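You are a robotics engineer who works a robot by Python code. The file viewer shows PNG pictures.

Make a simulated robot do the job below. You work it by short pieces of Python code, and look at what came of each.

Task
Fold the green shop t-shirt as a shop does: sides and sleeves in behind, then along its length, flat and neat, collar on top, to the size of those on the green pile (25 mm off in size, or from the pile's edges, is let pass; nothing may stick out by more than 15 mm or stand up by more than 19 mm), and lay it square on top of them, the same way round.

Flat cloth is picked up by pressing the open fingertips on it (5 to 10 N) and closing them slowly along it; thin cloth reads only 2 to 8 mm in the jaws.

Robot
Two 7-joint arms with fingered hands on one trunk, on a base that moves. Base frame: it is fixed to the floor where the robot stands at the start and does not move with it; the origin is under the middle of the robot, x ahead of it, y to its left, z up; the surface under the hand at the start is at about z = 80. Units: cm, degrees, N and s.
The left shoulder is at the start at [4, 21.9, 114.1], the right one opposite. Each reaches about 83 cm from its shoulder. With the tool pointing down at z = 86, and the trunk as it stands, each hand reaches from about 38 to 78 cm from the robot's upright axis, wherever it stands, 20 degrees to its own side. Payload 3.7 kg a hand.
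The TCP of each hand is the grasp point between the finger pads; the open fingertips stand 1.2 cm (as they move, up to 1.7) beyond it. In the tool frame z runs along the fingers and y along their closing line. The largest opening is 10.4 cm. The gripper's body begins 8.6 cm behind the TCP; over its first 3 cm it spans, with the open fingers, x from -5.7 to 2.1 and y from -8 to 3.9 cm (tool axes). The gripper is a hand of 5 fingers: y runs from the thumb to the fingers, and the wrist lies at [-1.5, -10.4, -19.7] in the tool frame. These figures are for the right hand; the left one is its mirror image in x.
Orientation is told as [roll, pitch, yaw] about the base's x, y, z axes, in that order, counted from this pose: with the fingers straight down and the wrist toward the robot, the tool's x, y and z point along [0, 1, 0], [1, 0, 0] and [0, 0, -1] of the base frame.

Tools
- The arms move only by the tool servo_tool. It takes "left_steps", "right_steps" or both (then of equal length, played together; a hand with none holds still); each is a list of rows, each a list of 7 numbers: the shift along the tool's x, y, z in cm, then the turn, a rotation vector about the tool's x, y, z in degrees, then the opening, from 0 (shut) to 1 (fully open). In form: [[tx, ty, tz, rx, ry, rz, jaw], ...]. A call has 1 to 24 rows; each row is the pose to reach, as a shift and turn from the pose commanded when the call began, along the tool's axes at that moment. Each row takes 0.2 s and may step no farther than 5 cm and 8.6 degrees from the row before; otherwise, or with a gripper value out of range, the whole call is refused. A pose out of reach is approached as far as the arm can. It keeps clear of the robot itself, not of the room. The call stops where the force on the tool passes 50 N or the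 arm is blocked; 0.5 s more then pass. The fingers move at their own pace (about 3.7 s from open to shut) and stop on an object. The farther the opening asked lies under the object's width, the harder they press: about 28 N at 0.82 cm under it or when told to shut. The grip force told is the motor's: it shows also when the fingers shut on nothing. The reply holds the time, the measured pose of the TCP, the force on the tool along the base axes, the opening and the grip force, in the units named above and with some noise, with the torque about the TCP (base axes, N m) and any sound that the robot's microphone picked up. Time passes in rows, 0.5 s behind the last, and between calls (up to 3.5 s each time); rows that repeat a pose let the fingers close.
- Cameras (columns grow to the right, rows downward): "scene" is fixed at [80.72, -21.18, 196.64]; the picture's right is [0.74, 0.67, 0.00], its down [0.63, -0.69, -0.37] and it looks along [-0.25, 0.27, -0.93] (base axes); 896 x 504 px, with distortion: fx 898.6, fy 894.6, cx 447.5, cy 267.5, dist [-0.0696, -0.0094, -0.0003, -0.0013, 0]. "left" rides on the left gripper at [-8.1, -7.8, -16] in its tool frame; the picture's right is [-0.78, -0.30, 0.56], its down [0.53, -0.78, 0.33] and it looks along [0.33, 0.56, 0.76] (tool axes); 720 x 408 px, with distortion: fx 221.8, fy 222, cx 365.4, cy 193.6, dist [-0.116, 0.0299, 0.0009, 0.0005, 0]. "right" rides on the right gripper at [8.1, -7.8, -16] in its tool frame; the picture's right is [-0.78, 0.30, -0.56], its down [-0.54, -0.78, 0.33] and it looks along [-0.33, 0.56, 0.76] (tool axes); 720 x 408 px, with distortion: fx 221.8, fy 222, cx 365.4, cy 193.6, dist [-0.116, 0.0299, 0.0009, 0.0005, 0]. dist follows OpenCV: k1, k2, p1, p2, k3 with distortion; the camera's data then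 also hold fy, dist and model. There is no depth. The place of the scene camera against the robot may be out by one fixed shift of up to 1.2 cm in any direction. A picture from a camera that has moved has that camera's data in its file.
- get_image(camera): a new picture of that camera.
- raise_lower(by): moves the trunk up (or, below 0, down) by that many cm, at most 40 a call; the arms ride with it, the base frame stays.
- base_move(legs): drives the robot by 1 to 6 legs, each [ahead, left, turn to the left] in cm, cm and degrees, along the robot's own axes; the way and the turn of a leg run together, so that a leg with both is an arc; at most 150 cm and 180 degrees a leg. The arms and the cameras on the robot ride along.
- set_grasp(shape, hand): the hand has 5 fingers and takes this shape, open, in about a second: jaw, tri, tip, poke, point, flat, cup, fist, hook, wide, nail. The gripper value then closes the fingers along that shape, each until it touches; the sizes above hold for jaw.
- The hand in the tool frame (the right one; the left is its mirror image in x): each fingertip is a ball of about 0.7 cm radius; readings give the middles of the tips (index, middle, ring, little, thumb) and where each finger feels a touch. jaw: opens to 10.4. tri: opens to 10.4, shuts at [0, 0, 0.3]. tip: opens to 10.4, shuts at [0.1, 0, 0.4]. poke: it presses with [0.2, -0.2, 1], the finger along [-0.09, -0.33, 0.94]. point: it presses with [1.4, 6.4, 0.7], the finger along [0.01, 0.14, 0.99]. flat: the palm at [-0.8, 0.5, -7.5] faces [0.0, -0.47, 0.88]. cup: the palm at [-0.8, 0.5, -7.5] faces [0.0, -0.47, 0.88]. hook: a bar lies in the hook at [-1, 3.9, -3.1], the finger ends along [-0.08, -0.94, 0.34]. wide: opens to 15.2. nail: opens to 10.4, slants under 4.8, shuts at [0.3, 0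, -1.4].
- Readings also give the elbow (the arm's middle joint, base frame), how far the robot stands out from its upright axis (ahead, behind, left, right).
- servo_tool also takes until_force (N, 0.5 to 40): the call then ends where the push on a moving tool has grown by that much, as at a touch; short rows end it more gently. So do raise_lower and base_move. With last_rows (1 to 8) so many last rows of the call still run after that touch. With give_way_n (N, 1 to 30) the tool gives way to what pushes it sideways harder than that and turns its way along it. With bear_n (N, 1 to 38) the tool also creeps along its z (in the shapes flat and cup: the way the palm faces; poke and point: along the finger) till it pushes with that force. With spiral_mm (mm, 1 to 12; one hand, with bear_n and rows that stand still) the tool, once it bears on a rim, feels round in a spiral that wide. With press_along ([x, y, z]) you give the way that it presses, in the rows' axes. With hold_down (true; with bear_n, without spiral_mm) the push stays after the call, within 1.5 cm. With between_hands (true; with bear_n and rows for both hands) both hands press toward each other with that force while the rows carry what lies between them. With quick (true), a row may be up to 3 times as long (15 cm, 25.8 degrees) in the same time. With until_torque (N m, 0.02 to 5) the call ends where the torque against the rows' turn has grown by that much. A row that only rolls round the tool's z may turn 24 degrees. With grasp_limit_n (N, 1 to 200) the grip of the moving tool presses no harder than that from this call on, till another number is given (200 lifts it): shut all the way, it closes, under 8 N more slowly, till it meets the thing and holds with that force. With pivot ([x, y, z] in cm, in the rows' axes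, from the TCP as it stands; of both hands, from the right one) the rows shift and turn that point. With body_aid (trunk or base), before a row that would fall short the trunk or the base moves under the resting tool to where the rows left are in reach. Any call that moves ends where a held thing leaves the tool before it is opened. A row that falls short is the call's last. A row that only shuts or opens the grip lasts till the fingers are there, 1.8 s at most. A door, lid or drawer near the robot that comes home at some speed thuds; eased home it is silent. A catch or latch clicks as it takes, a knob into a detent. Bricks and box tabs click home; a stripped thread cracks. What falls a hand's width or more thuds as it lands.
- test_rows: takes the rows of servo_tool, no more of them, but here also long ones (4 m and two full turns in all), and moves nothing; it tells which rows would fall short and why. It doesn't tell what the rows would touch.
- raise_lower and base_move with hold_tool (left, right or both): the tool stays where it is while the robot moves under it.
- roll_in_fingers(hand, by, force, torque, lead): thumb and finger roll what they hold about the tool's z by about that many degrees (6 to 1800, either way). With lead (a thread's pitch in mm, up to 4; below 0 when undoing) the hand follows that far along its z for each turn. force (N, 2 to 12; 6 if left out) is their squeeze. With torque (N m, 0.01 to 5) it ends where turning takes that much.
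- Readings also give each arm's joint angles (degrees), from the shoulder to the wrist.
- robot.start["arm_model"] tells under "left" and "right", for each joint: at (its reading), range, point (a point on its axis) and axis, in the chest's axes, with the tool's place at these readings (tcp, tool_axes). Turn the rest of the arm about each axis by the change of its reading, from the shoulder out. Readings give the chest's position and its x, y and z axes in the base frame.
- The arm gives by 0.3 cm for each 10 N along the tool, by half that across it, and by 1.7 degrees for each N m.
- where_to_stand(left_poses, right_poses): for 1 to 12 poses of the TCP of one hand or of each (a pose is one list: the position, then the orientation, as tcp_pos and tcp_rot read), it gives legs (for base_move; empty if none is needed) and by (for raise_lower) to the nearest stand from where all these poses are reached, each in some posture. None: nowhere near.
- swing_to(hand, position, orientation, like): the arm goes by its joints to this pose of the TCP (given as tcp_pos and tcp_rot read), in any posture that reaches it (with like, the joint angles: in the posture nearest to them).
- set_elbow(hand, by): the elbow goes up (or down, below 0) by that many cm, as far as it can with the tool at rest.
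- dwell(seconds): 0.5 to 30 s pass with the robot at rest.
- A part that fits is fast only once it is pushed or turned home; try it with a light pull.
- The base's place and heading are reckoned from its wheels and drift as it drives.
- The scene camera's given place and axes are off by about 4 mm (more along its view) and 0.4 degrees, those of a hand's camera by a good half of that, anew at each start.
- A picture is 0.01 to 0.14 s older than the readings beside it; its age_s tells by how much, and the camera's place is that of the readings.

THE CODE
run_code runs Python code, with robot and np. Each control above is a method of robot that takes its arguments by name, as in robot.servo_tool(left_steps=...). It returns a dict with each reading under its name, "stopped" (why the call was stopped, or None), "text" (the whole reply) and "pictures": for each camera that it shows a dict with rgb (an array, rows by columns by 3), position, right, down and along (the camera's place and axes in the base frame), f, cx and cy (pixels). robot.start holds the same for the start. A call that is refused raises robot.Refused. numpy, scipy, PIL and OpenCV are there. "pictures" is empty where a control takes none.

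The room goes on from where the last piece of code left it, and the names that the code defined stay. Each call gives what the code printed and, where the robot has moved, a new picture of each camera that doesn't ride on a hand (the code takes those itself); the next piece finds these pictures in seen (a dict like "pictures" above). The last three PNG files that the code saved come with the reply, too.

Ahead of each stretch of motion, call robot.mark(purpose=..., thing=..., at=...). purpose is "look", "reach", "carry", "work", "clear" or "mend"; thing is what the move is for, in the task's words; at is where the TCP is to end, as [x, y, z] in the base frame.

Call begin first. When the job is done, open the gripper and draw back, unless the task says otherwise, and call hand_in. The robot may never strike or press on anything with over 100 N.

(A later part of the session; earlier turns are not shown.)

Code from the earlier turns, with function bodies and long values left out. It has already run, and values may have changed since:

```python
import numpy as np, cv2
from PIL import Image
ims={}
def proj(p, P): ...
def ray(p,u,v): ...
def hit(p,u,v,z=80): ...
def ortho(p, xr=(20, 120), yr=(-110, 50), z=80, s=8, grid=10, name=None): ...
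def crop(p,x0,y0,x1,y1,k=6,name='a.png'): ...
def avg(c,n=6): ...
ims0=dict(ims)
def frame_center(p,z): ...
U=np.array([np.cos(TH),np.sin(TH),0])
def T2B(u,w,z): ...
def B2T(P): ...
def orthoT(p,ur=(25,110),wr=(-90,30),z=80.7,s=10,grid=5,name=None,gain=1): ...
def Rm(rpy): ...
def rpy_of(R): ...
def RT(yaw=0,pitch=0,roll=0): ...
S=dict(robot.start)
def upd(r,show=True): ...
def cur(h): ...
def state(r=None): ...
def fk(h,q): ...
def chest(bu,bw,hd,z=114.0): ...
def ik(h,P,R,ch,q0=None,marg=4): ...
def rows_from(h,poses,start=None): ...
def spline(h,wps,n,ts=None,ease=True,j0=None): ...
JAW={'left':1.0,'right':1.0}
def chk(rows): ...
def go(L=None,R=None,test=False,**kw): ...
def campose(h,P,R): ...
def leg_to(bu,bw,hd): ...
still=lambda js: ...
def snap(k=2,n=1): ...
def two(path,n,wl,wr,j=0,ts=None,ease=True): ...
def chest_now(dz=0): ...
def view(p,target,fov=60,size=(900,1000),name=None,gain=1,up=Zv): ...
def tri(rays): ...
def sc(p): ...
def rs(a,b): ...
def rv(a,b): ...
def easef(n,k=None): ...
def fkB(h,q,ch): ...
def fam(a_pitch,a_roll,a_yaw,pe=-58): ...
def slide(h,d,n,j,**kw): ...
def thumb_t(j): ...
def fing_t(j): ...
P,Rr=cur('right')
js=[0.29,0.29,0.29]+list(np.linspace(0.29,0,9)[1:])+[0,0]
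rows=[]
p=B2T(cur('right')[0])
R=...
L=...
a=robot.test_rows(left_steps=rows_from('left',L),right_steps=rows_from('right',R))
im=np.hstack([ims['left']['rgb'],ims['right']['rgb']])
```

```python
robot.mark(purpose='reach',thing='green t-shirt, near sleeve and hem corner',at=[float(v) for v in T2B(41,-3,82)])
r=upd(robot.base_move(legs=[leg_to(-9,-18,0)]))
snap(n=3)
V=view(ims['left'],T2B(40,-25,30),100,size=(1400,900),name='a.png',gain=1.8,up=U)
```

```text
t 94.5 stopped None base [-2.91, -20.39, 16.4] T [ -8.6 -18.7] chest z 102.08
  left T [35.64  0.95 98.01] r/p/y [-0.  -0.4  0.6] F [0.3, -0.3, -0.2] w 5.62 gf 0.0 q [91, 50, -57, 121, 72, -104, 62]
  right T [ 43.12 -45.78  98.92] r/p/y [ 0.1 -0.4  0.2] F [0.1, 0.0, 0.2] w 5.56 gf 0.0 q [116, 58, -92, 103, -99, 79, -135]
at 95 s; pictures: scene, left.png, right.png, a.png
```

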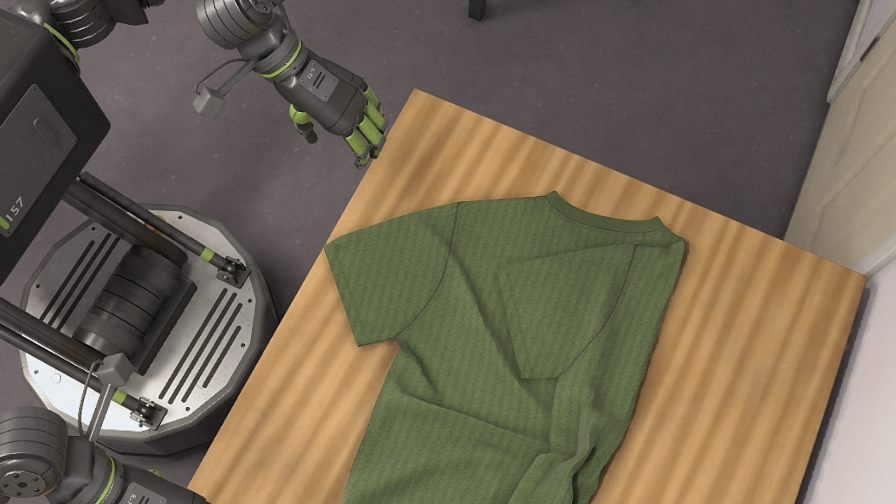

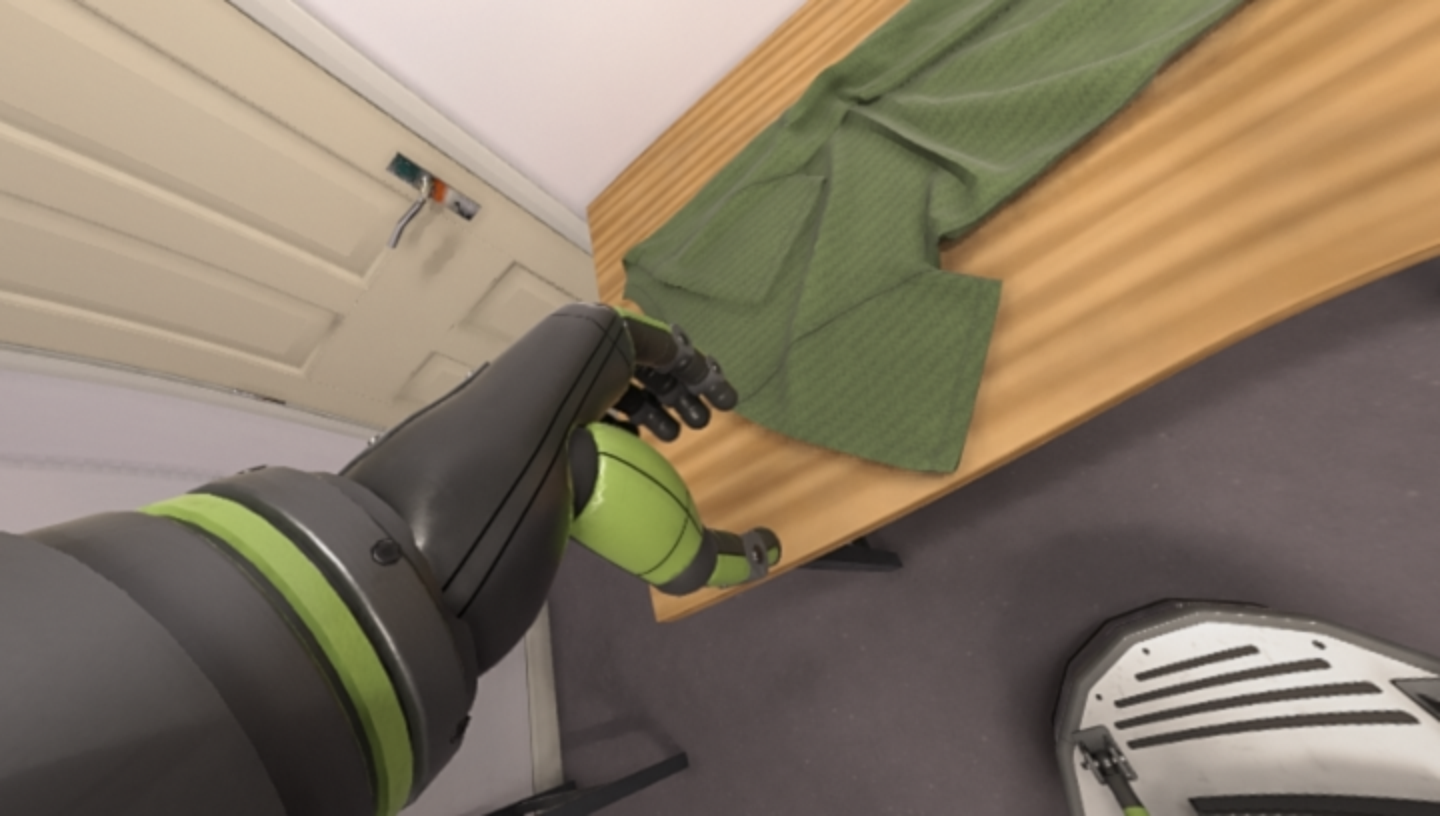

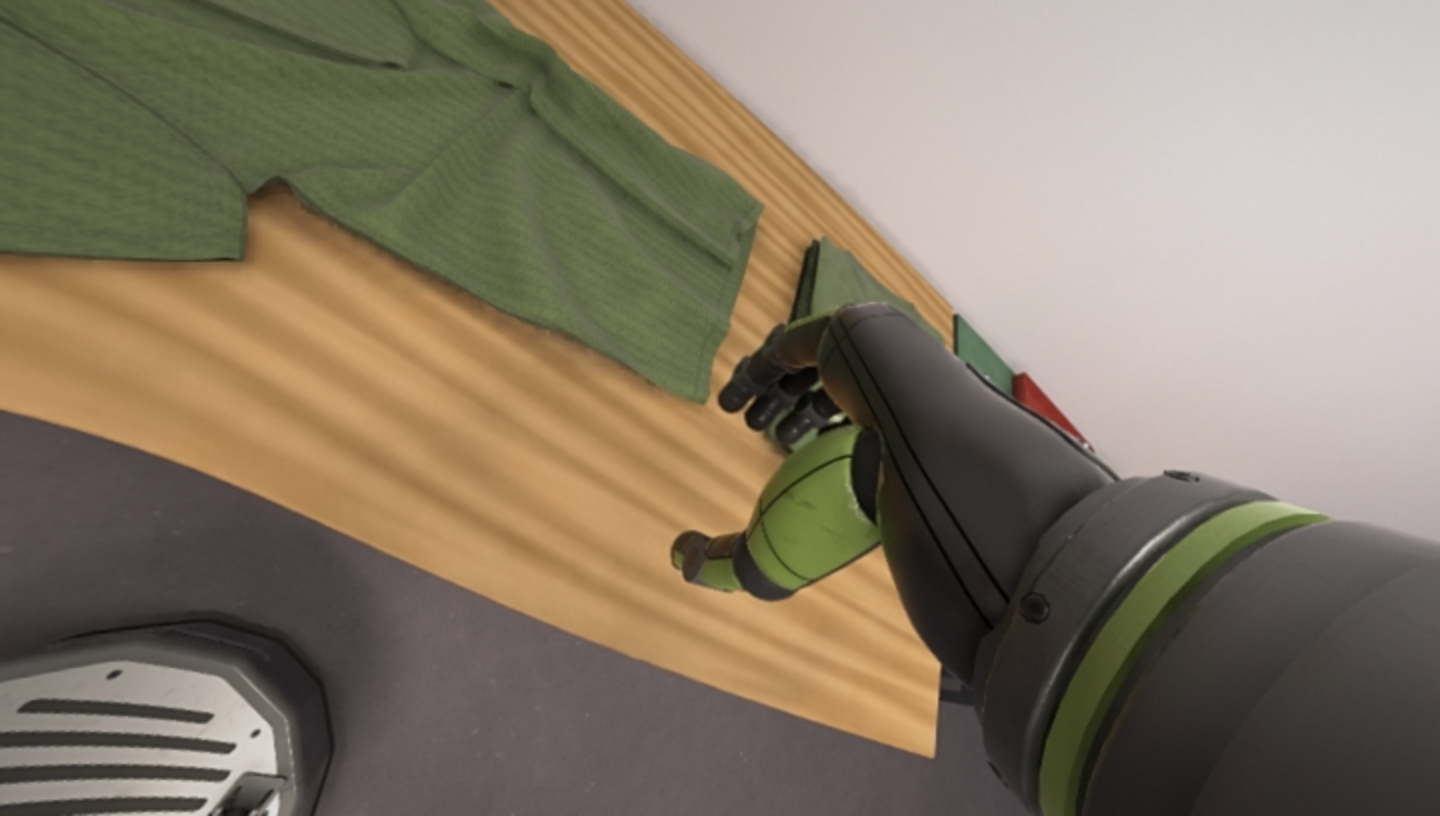

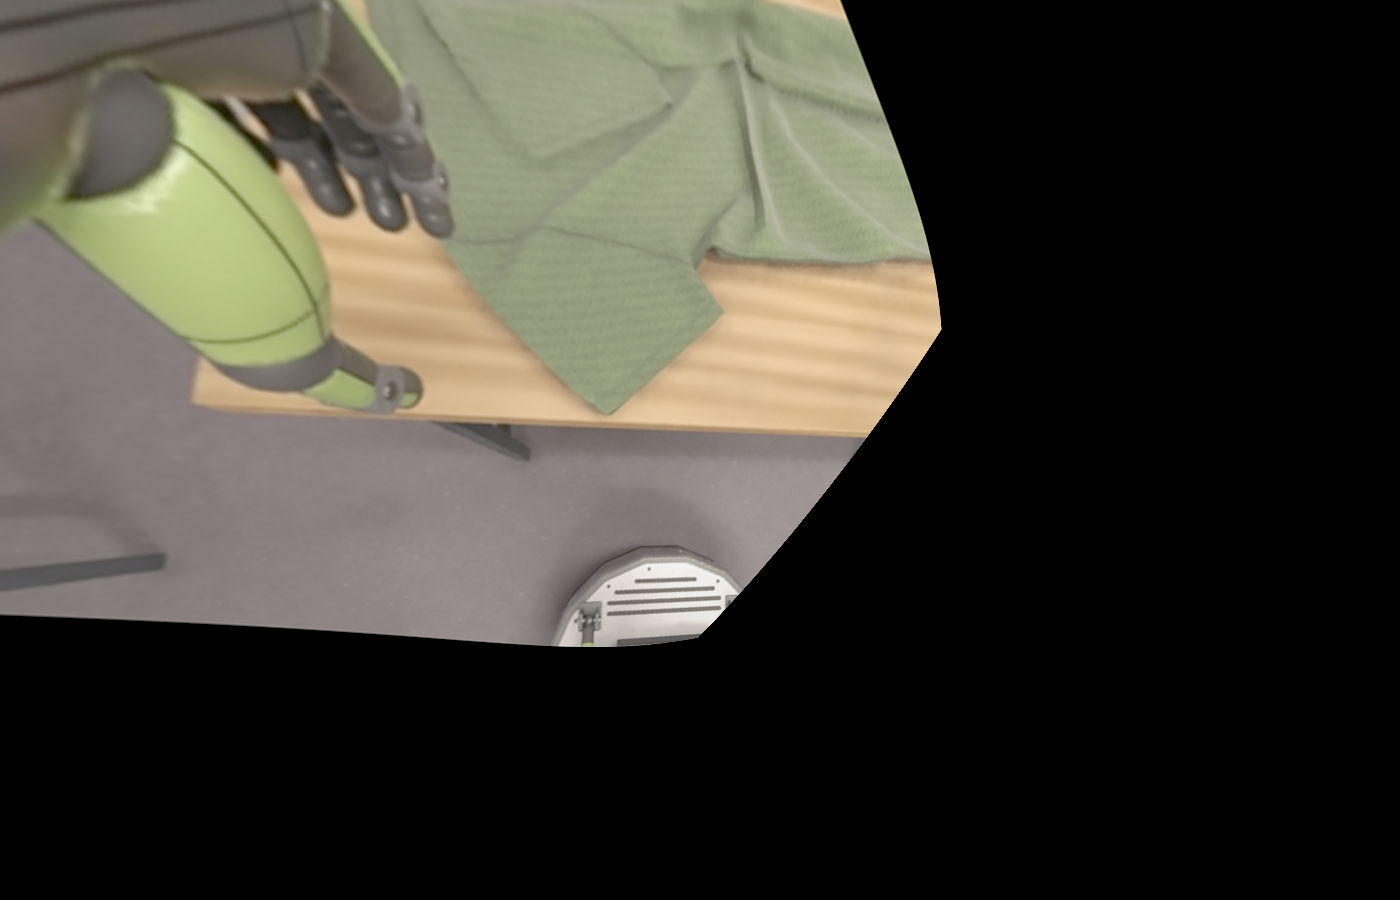

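```python
orthoT(ims['left'],name='a.png',wr=(-110,60),ur=(-10,80),z=0,s=8,grid=10,gain=1.8)
orthoT(ims['left'],name='b.png',wr=(-45,25),ur=(30,90),z=80.7,s=15,gain=1.2)
orthoT(ims['right'],name='c.png',wr=(-65,0),ur=(35,95),z=80.7,s=15,gain=1.2)
print(B2T(ims['left']['position']))
```

```text
[ 27.91090962  -7.07885047 113.96      ]
at 95 s; pictures: a.png, b.png, c.png
```

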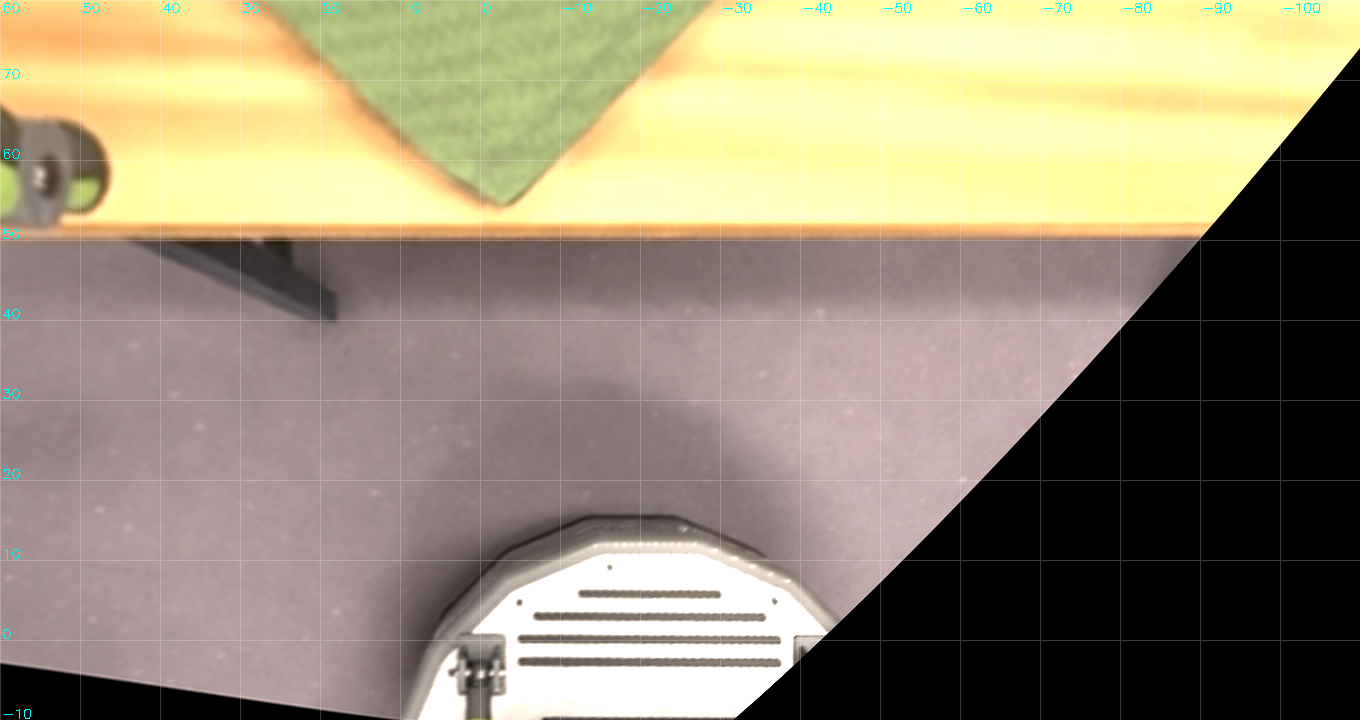

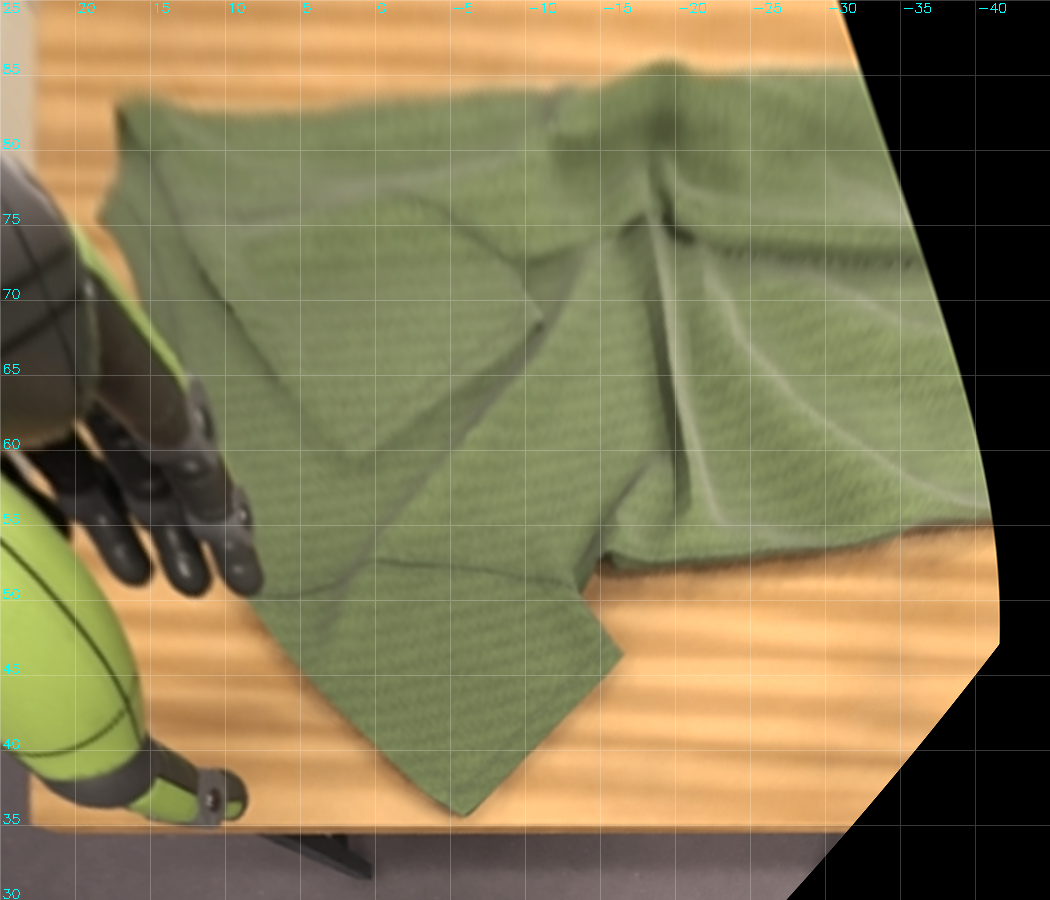

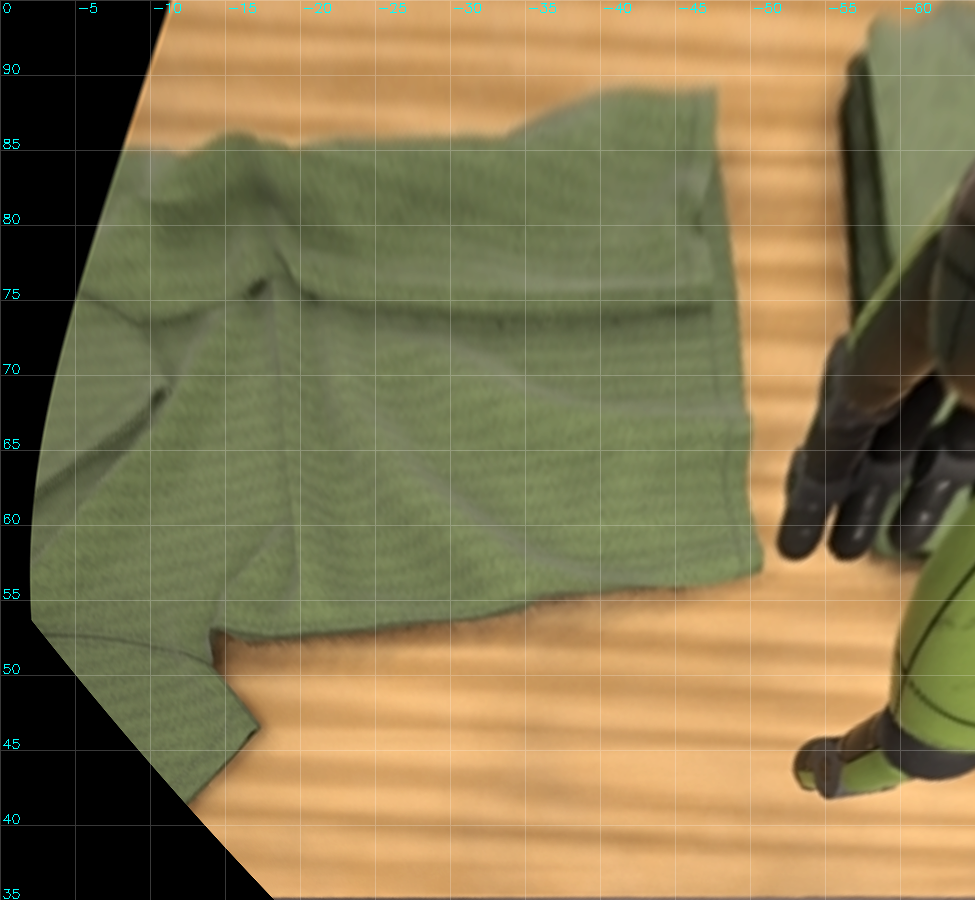

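```python
robot.mark(purpose='mend',thing='green t-shirt: take the first flap at its hem corner and the shoulder',at=[float(v) for v in T2B(72,-43,83)])
r=upd(robot.base_move(legs=[leg_to(8,-16.5,0)]))
L=spline('left',[[72,12,94,0,-2,0,0.4],[79.5,13.5,90,0,-2,0,0.36]],12)
R=spline('right',[[66,-43,91,0,-15,0,0.45],[70,-43,86,0,-25,0,0.42]],12)
a=robot.test_rows(left_steps=rows_from('left',L),right_steps=rows_from('right',R));print(a['text'].split('\n')[:2])
if 'fall short' not in a['text']:
    r=go(L,R)
    snap(n=4)
    V=view(ims['right'],T2B(75,-40,81),55,size=(1400,900),name='a.png',gain=1.5)
```

```text
t 96.6 stopped None base [11.8, -13.35, 16.8] T [  7.5 -16.2] chest z 102.08
  left T [51.91  3.15 98.04] r/p/y [-0.  -0.4  0.6] F [0.1, -0.4, -0.2] w 5.62 gf 0.0 q [91, 50, -57, 121, 72, -104, 62]
  right T [ 59.43 -43.59  98.94] r/p/y [ 0.1 -0.4  0.3] F [0.0, -0.4, 0.5] w 5.56 gf 0.1 q [116, 58, -92, 103, -99, 79, -135]
['every row is in reach', 'left fingertips at the last pose, as now bent (base frame): [[76.0, 36.2, 89.7], [75.5, 37.8, 89.7], [75.1, 39.4, 90.1], [74.9, 41.0, 91.3], [69.0, 34.7, 89.5]]']
steps [(np.float64(3.53), np.float64(0.36)), (np.float64(1.86), np.float64(2.89))]
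t 100.0 stopped None base [11.79, -13.35, 16.8] T [  7.5 -16.2] chest z 102.06
  left T [79.59 13.51 89.92] r/p/y [ 0.  -1.9 -0.2] F [0.1, -0.2, 0.3] w 3.85 gf 0.0 q [88, 29, -63, 45, 61, -68, 13]
  right T [ 70.13 -43.04  86.  ] r/p/y [ -0.1 -25.1   0.2] F [0.1, 0.0, 0.3] w 4.39 gf 0.0 q [93, 57, -99, 103, -148, 48, -108]
at 100 s; pictures: scene, left.png, right.png, a.png
```

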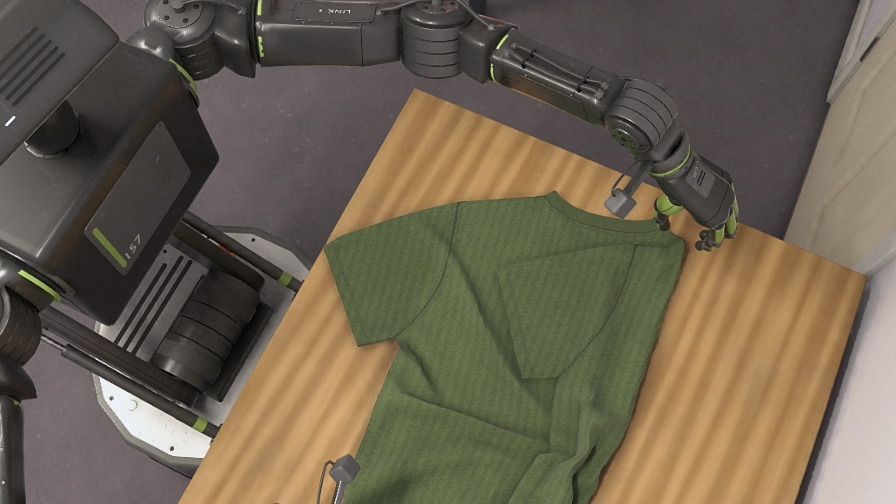

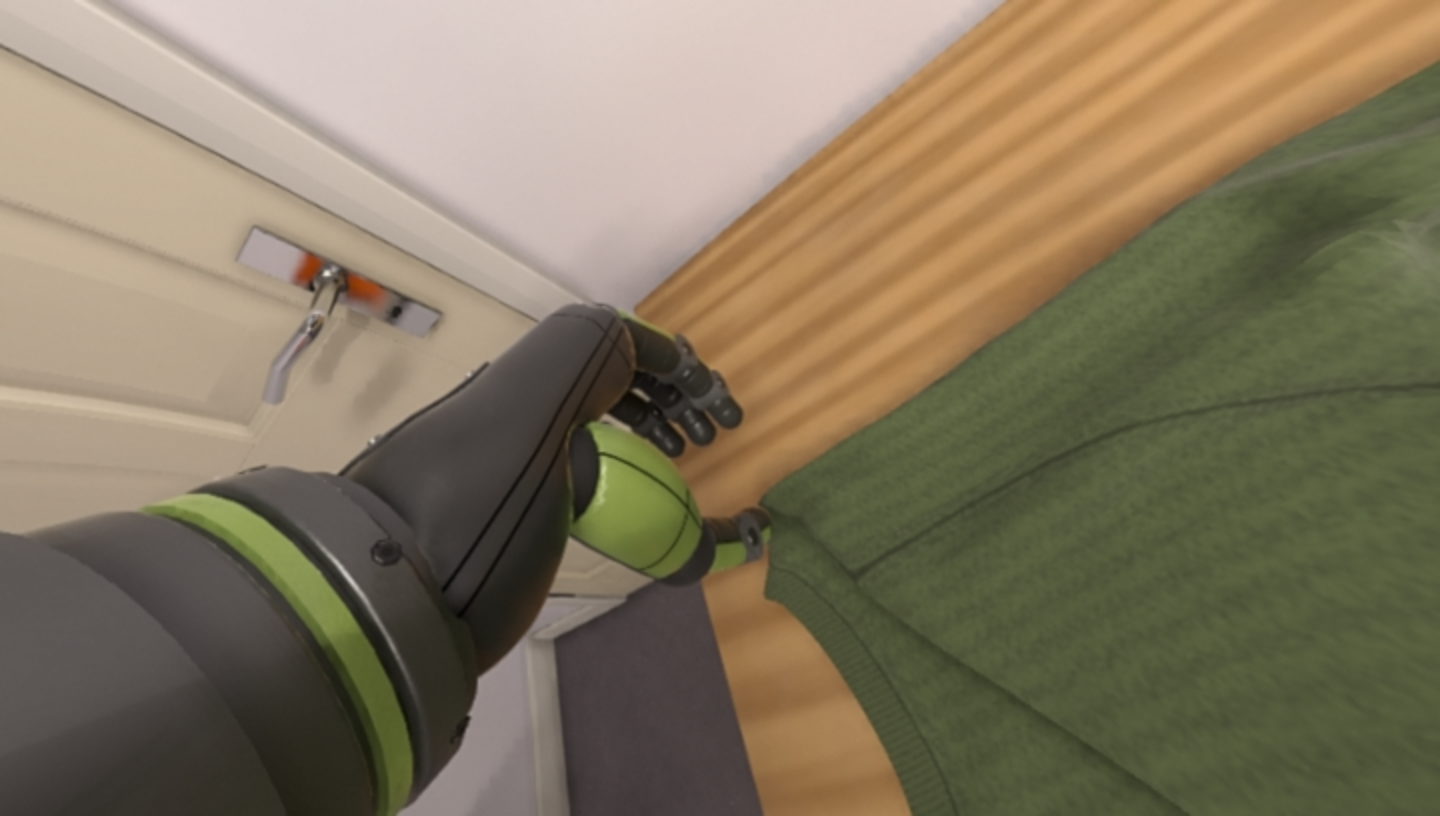

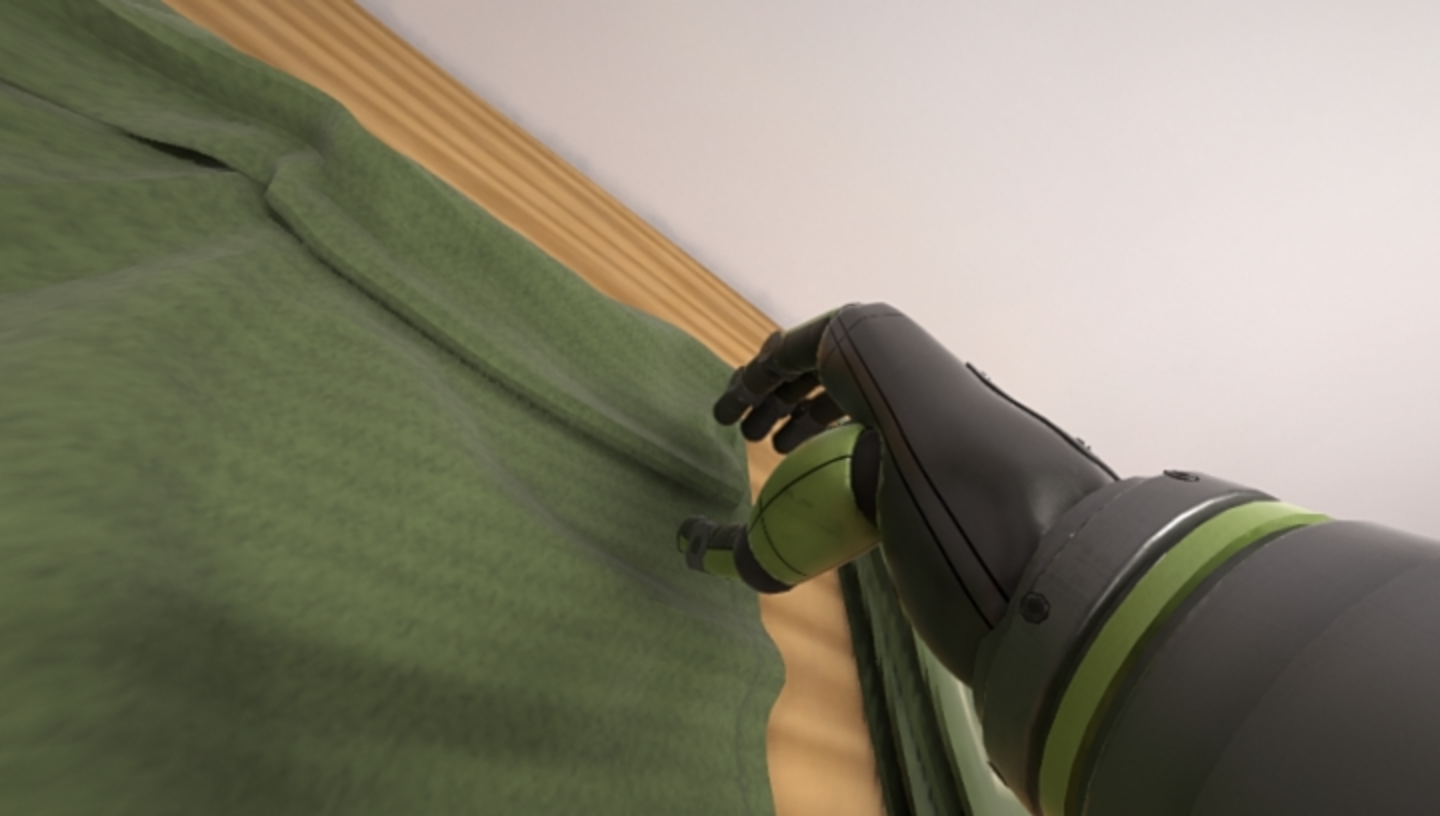

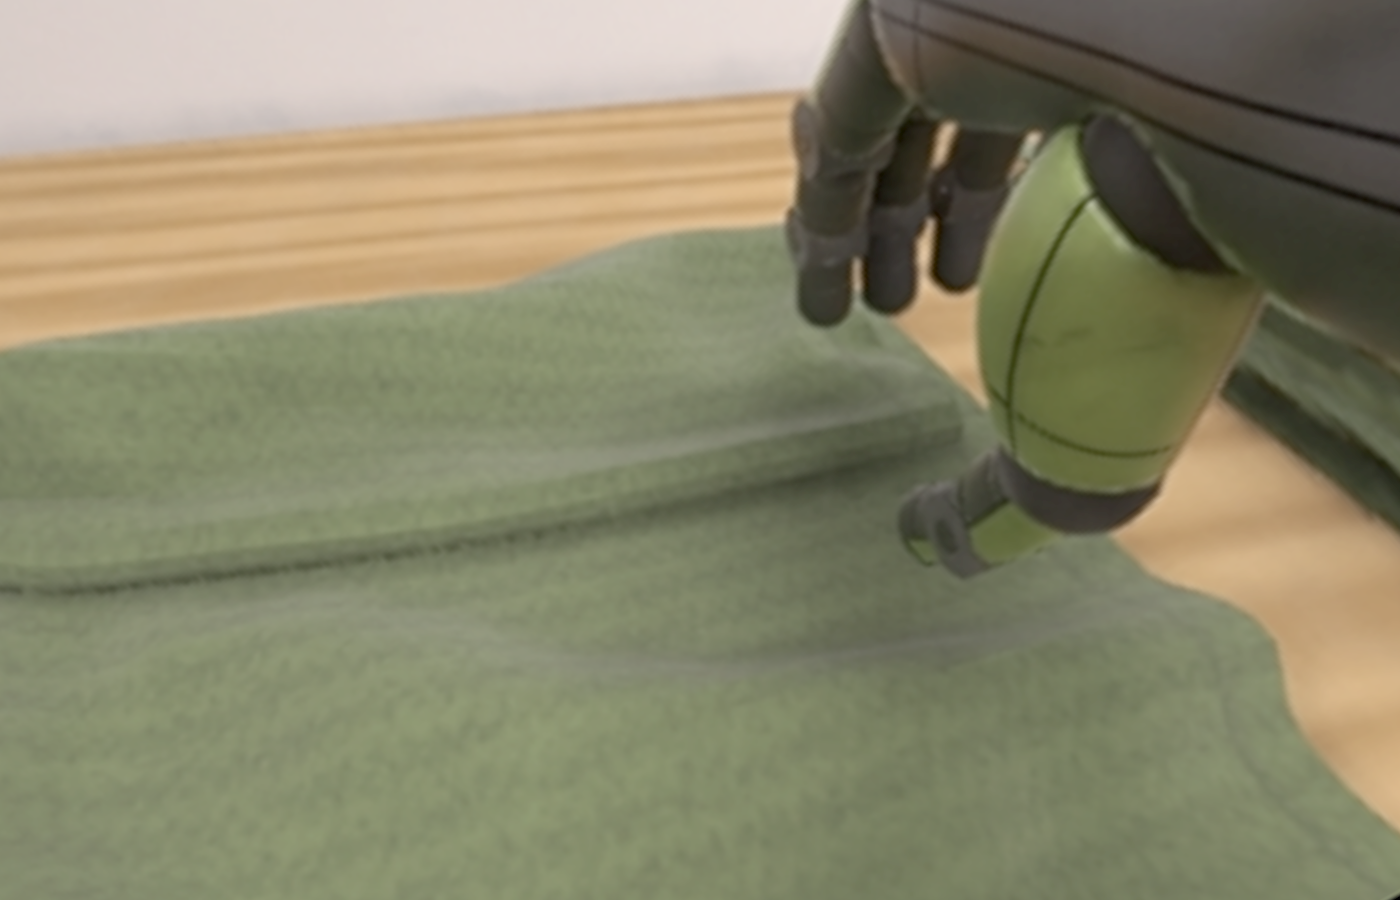

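```python
for nm,a in dict(corner_bot=(962,442),corner_top=(955,398),bead_bot=(800,478),bead_front=(800,455),bead_top=(800,428),valley=(790,400),wrinkle=(900,650)).items():
    print(nm,[B2T(hit(V,*a,z)).round(1) for z in (80.8,81.4,82)])
print(B2T(V['position']))
orthoT(ims['left'],name='b.png',wr=(0,25),ur=(65,90),z=81,s=36,gain=1.4,grid=1)
orthoT(sc(avg('scene',3)),name='c.png',wr=(0,25),ur=(65,90),z=81,s=36,gain=1.2,grid=1)
```

```text
corner_bot [array([ 73.6, -47.7,  80.8]), array([ 73. , -47.3,  81.4]), array([ 72.3, -46.8,  82. ])]
corner_top [array([ 75.7, -48.6,  80.8]), array([ 75. , -48.1,  81.4]), array([ 74.3, -47.6,  82. ])]
bead_bot [array([ 73.3, -42.5,  80.8]), array([ 72.7, -42.2,  81.4]), array([ 72.1, -42. ,  82. ])]
bead_front [array([ 74.3, -42.8,  80.8]), array([ 73.6, -42.6,  81.4]), array([ 72.9, -42.3,  82. ])]
bead_top [array([ 75.5, -43.3,  80.8]), array([ 74.8, -43. ,  81.4]), array([ 74.1, -42.7,  82. ])]
valley [array([ 76.9, -43.5,  80.8]), array([ 76.1, -43.1,  81.4]), array([ 75.4, -42.8,  82. ])]
wrinkle [array([ 67.1, -42.7,  80.8]), array([ 66.7, -42.4,  81.4]), array([ 66.3, -42.1,  82. ])]
[ 56.26804091 -35.0979155   97.15      ]
at 100 s; pictures: b.png, c.png
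```

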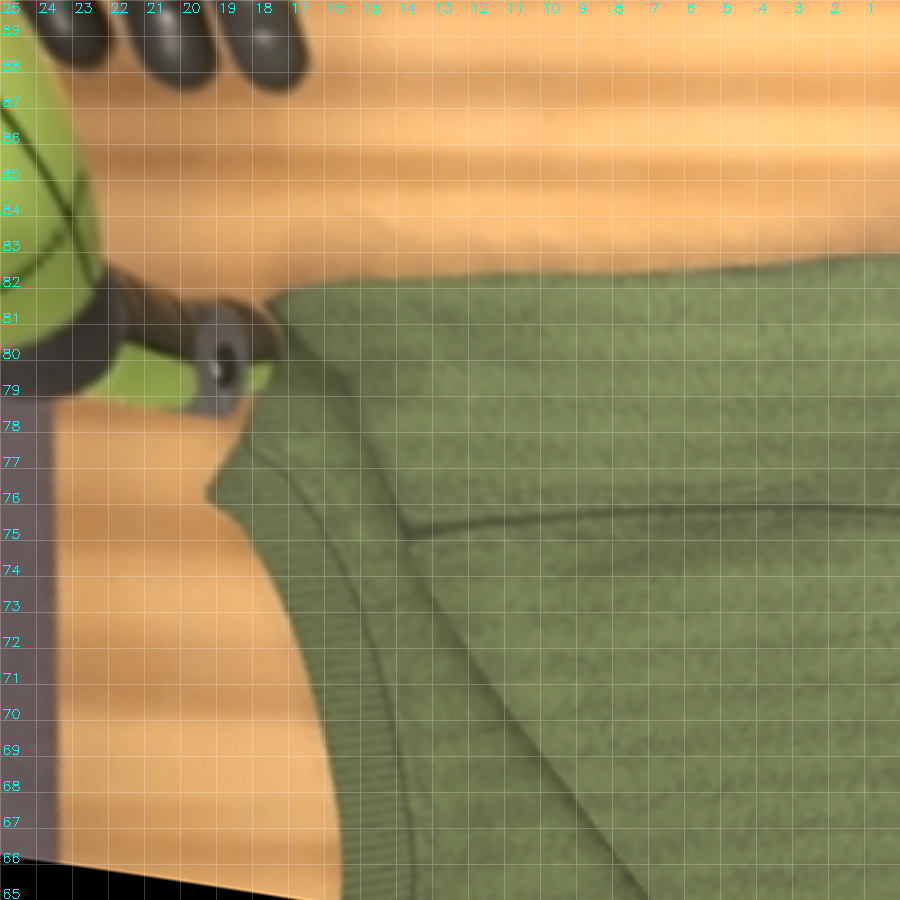

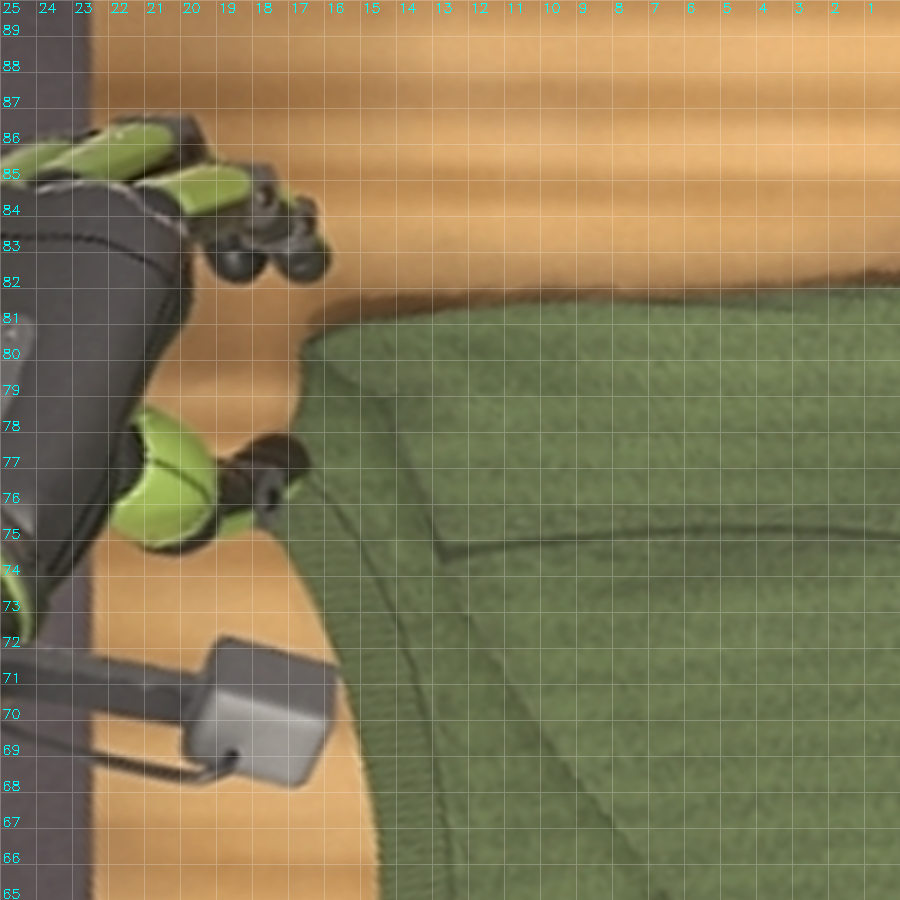

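```python
L=spline('left',[[79.4,13.1,82.2,0,-1,0,0.36]],8)
R=spline('right',[[73.5,-43.3,85,0,-10,0,0.38],[74.5,-43.3,82.4,0,-4,0,0.36]],8)
r=go(L,R)
def pinch_rows(j,nwait=5):
    n=max(6,int(round(j*24)))
    return still([j]*nwait+list(np.linspace(j,0,n+1)[1:])+[0,0])
r=upd(robot.servo_tool(left_steps=pinch_rows(0.36),bear_n=7));JAW['left']=0
r=upd(robot.servo_tool(right_steps=[[0,0,0.1*i,0,0,0,0.36] for i in range(1,10)],until_force=0.8))
print(S['left_fingertips'],S['right_fingertips'])
snap(n=3)
V=view(ims['right'],T2B(75,-42,81),45,size=(1200,900),name='a.png',gain=1.7)
```

```text
steps [(np.float64(1.38), np.float64(0.16)), (np.float64(1.3), np.float64(3.77))]
t 101.9 stopped None base [11.79, -13.35, 16.8] T [  7.5 -16.2] chest z 102.06
  left T [79.36 13.04 82.21] r/p/y [-0.2 -0.9  0.3] F [0.4, -0.3, 0.2] w 3.85 gf 0.2 q [80, 30, -63, 48, 59, -63, 16]
  right T [ 74.49 -43.23  82.36] r/p/y [ 0.  -3.7  0. ] F [0.0, 0.0, 0.2] w 3.74 gf 0.0 q [96, 42, -101, 73, -110, 51, -139]
t 106.4 stopped None base [11.8, -13.35, 16.8] T [  7.5 -16.2] chest z 102.09
  left T [79.48 12.95 81.48] r/p/y [-0.4 -1.3  0.2] F [0.4, -1.8, 7.4] w 0.86 gf 27.6 q [79, 29, -62, 47, 58, -61, 15]
  right T [ 74.46 -43.36  82.34] r/p/y [-0.  -3.8 -0. ] F [0.0, -0.1, 0.3] w 3.74 gf 0.0 q [96, 42, -101, 73, -110, 51, -139]
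t 108.1 stopped stopped in row 5 (right hand): the force on the tool changed by as much as was asked; the commanded pose now lies on the row's line, as far along as the tool got base [11.79, -13.35, 16.8] T [  7.5 -16.2] chest z 102.08
  left T [79.55 12.87 81.64] r/p/y [-0.4 -1.4  0.1] F [0.3, -0.9, 2.8] w 0.52 gf 27.8 q [79, 29, -62, 47, 58, -61, 15]
  right T [ 74.57 -43.22  82.01] r/p/y [-0.  -3.8 -0. ] F [0.0, -0.4, 1.1] w 3.74 gf 0.1 q [95, 41, -101, 73, -110, 50, -139]
[[-0.15, 1.23, 0.43], [1.18, 1.13, 0.38], [2.7, 0.66, 0.15], [4.27, 0.64, -1.19], [0.07, -0.53, 0.08]] [[0.6, 2.54, 0.45], [-1.21, 2.54, 0.44], [-2.6, 2.74, 0.09], [-4.23, 2.89, -1.24], [0.05, -2.74, 0.26]]
at 108 s; pictures: scene, left.png, right.png, a.png
```

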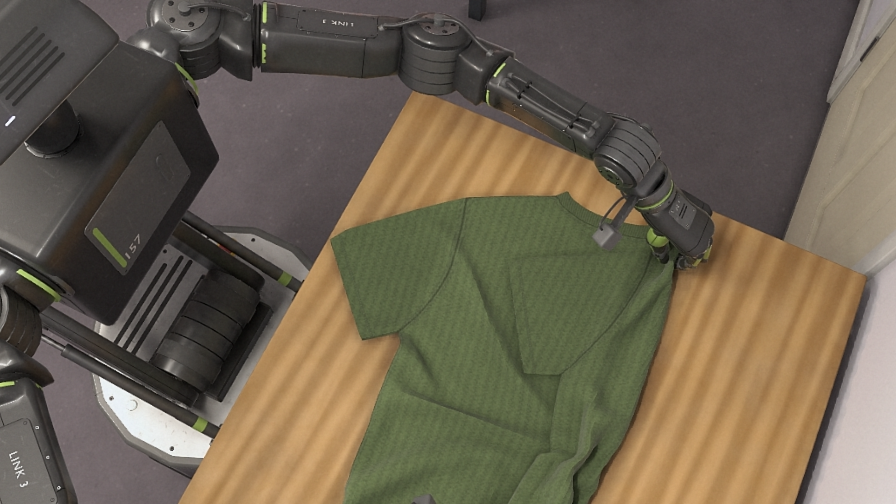

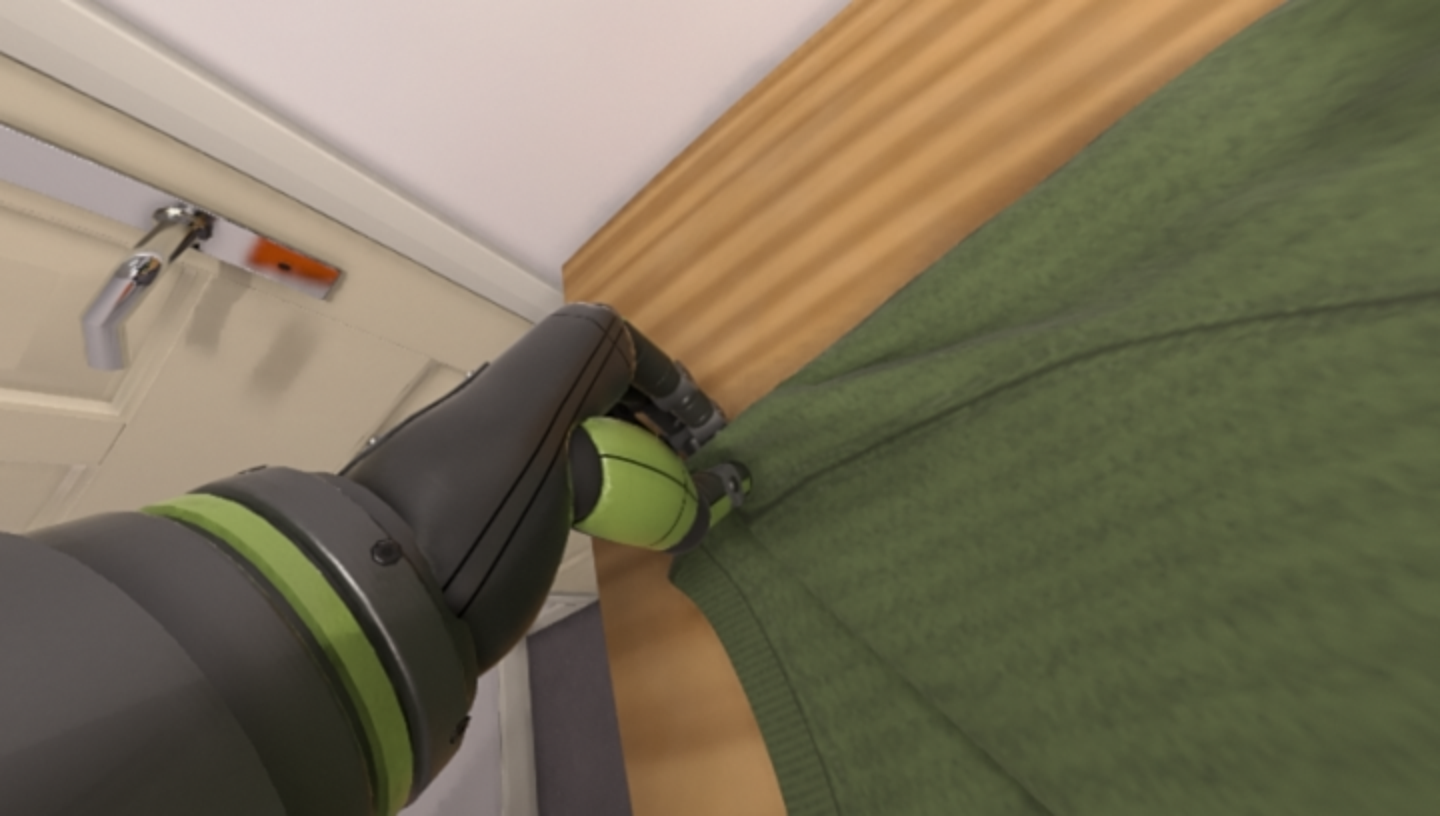

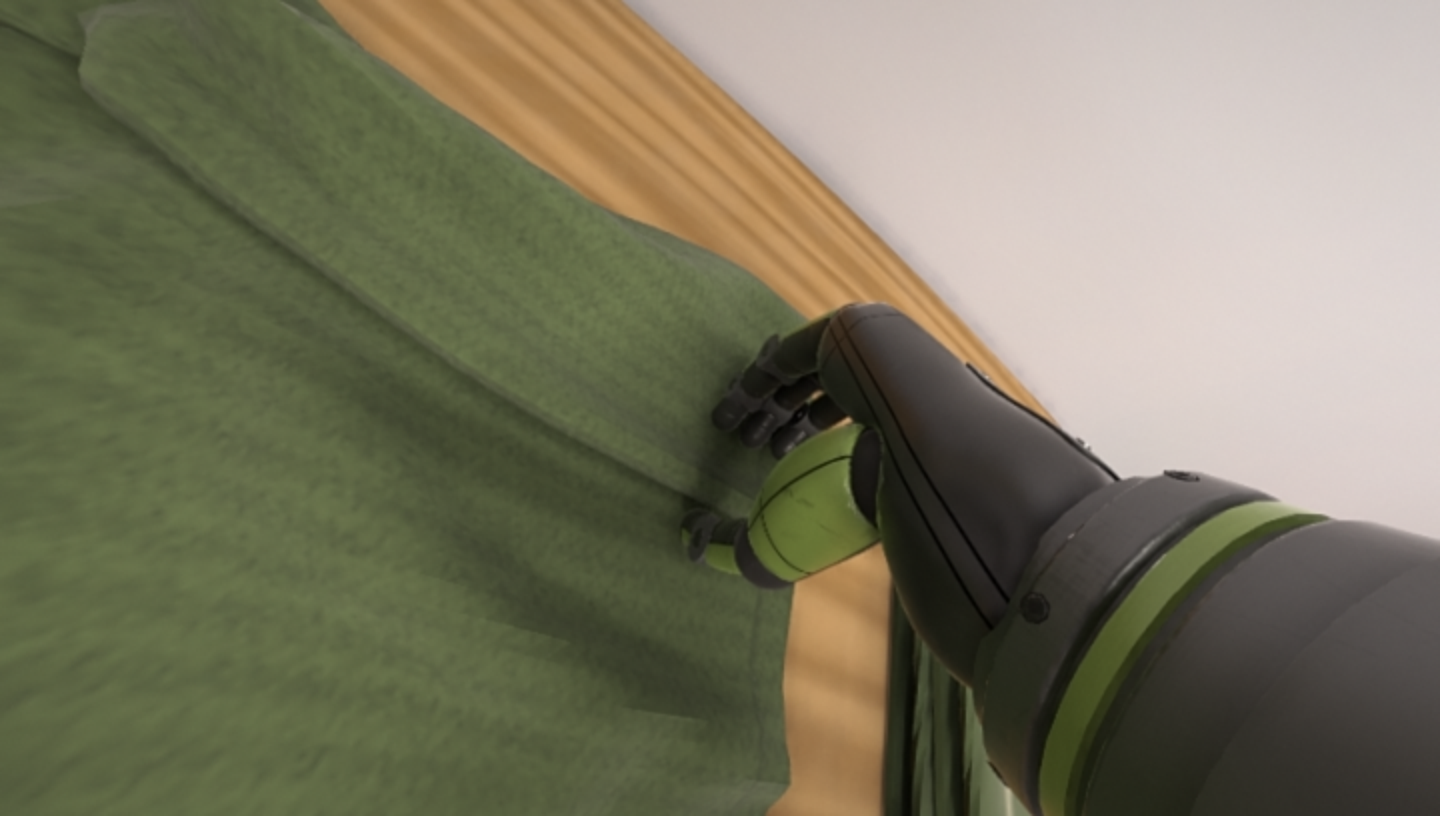

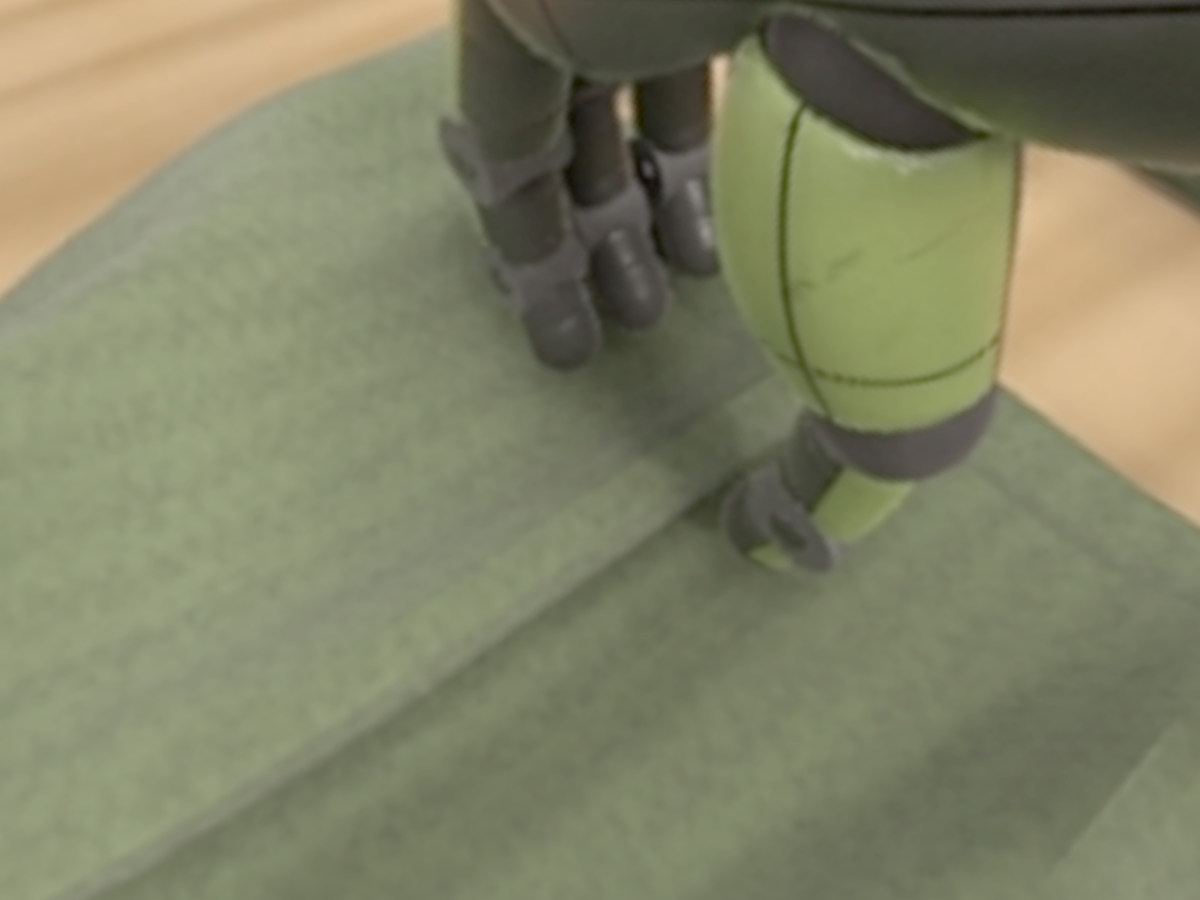

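```python
js=[0.36]+list(np.linspace(0.36,0,10)[1:])+[0,0]
r=upd(robot.servo_tool(right_steps=[[0,0,-0.24,0,0,0,float(j)] for j in js]));JAW['right']=0
print(S['right_fingertips'])
pl=B2T(cur('left')[0]);pr=B2T(cur('right')[0])
L=spline('left',[[pl[0],pl[1],84,0,-4,0,0]],6)
R=spline('right',[[pr[0]+3,pr[1],86.5,0,-8,0,0]],6)
r=go(L,R)
snap(n=3)
```

```text
t 111.2 stopped None base [11.79, -13.35, 16.8] T [  7.5 -16.2] chest z 102.09
  left T [79.58 12.91 81.65] r/p/y [-0.4 -1.4  0.1] F [0.3, -0.6, 3.0] w 0.49 gf 28.3 q [79, 29, -62, 47, 58, -61, 15]
  right T [ 74.51 -43.21  82.2 ] r/p/y [-0.  -3.8 -0. ] F [0.2, -0.2, 0.7] w 0.52 gf 27.7 q [95, 42, -101, 73, -110, 50, -139]
[[0.3, 1.23, 0.38], [-1.06, 0.98, 0.37], [-2.74, 0.54, -0.02], [-4.24, 0.68, -1.23], [-0.25, -0.04, -0.17]]
steps [(np.float64(0.56), np.float64(0.63)), (np.float64(1.25), np.float64(1.0))]
t 112.7 stopped None base [11.79, -13.35, 16.8] T [  7.5 -16.2] chest z 102.07
  left T [79.52 12.92 83.77] r/p/y [-0.2 -3.8 -0.1] F [0.0, -0.6, -0.1] w 0.47 gf 28.2 q [79, 32, -62, 52, 57, -62, 17]
  right T [ 77.5  -43.21  86.57] r/p/y [ 0.  -7.8 -0. ] F [0.1, -0.1, 0.0] w 0.31 gf 28.4 q [98, 39, -99, 67, -108, 50, -143]
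at 113 s; pictures: scene, left.png, right.png
```

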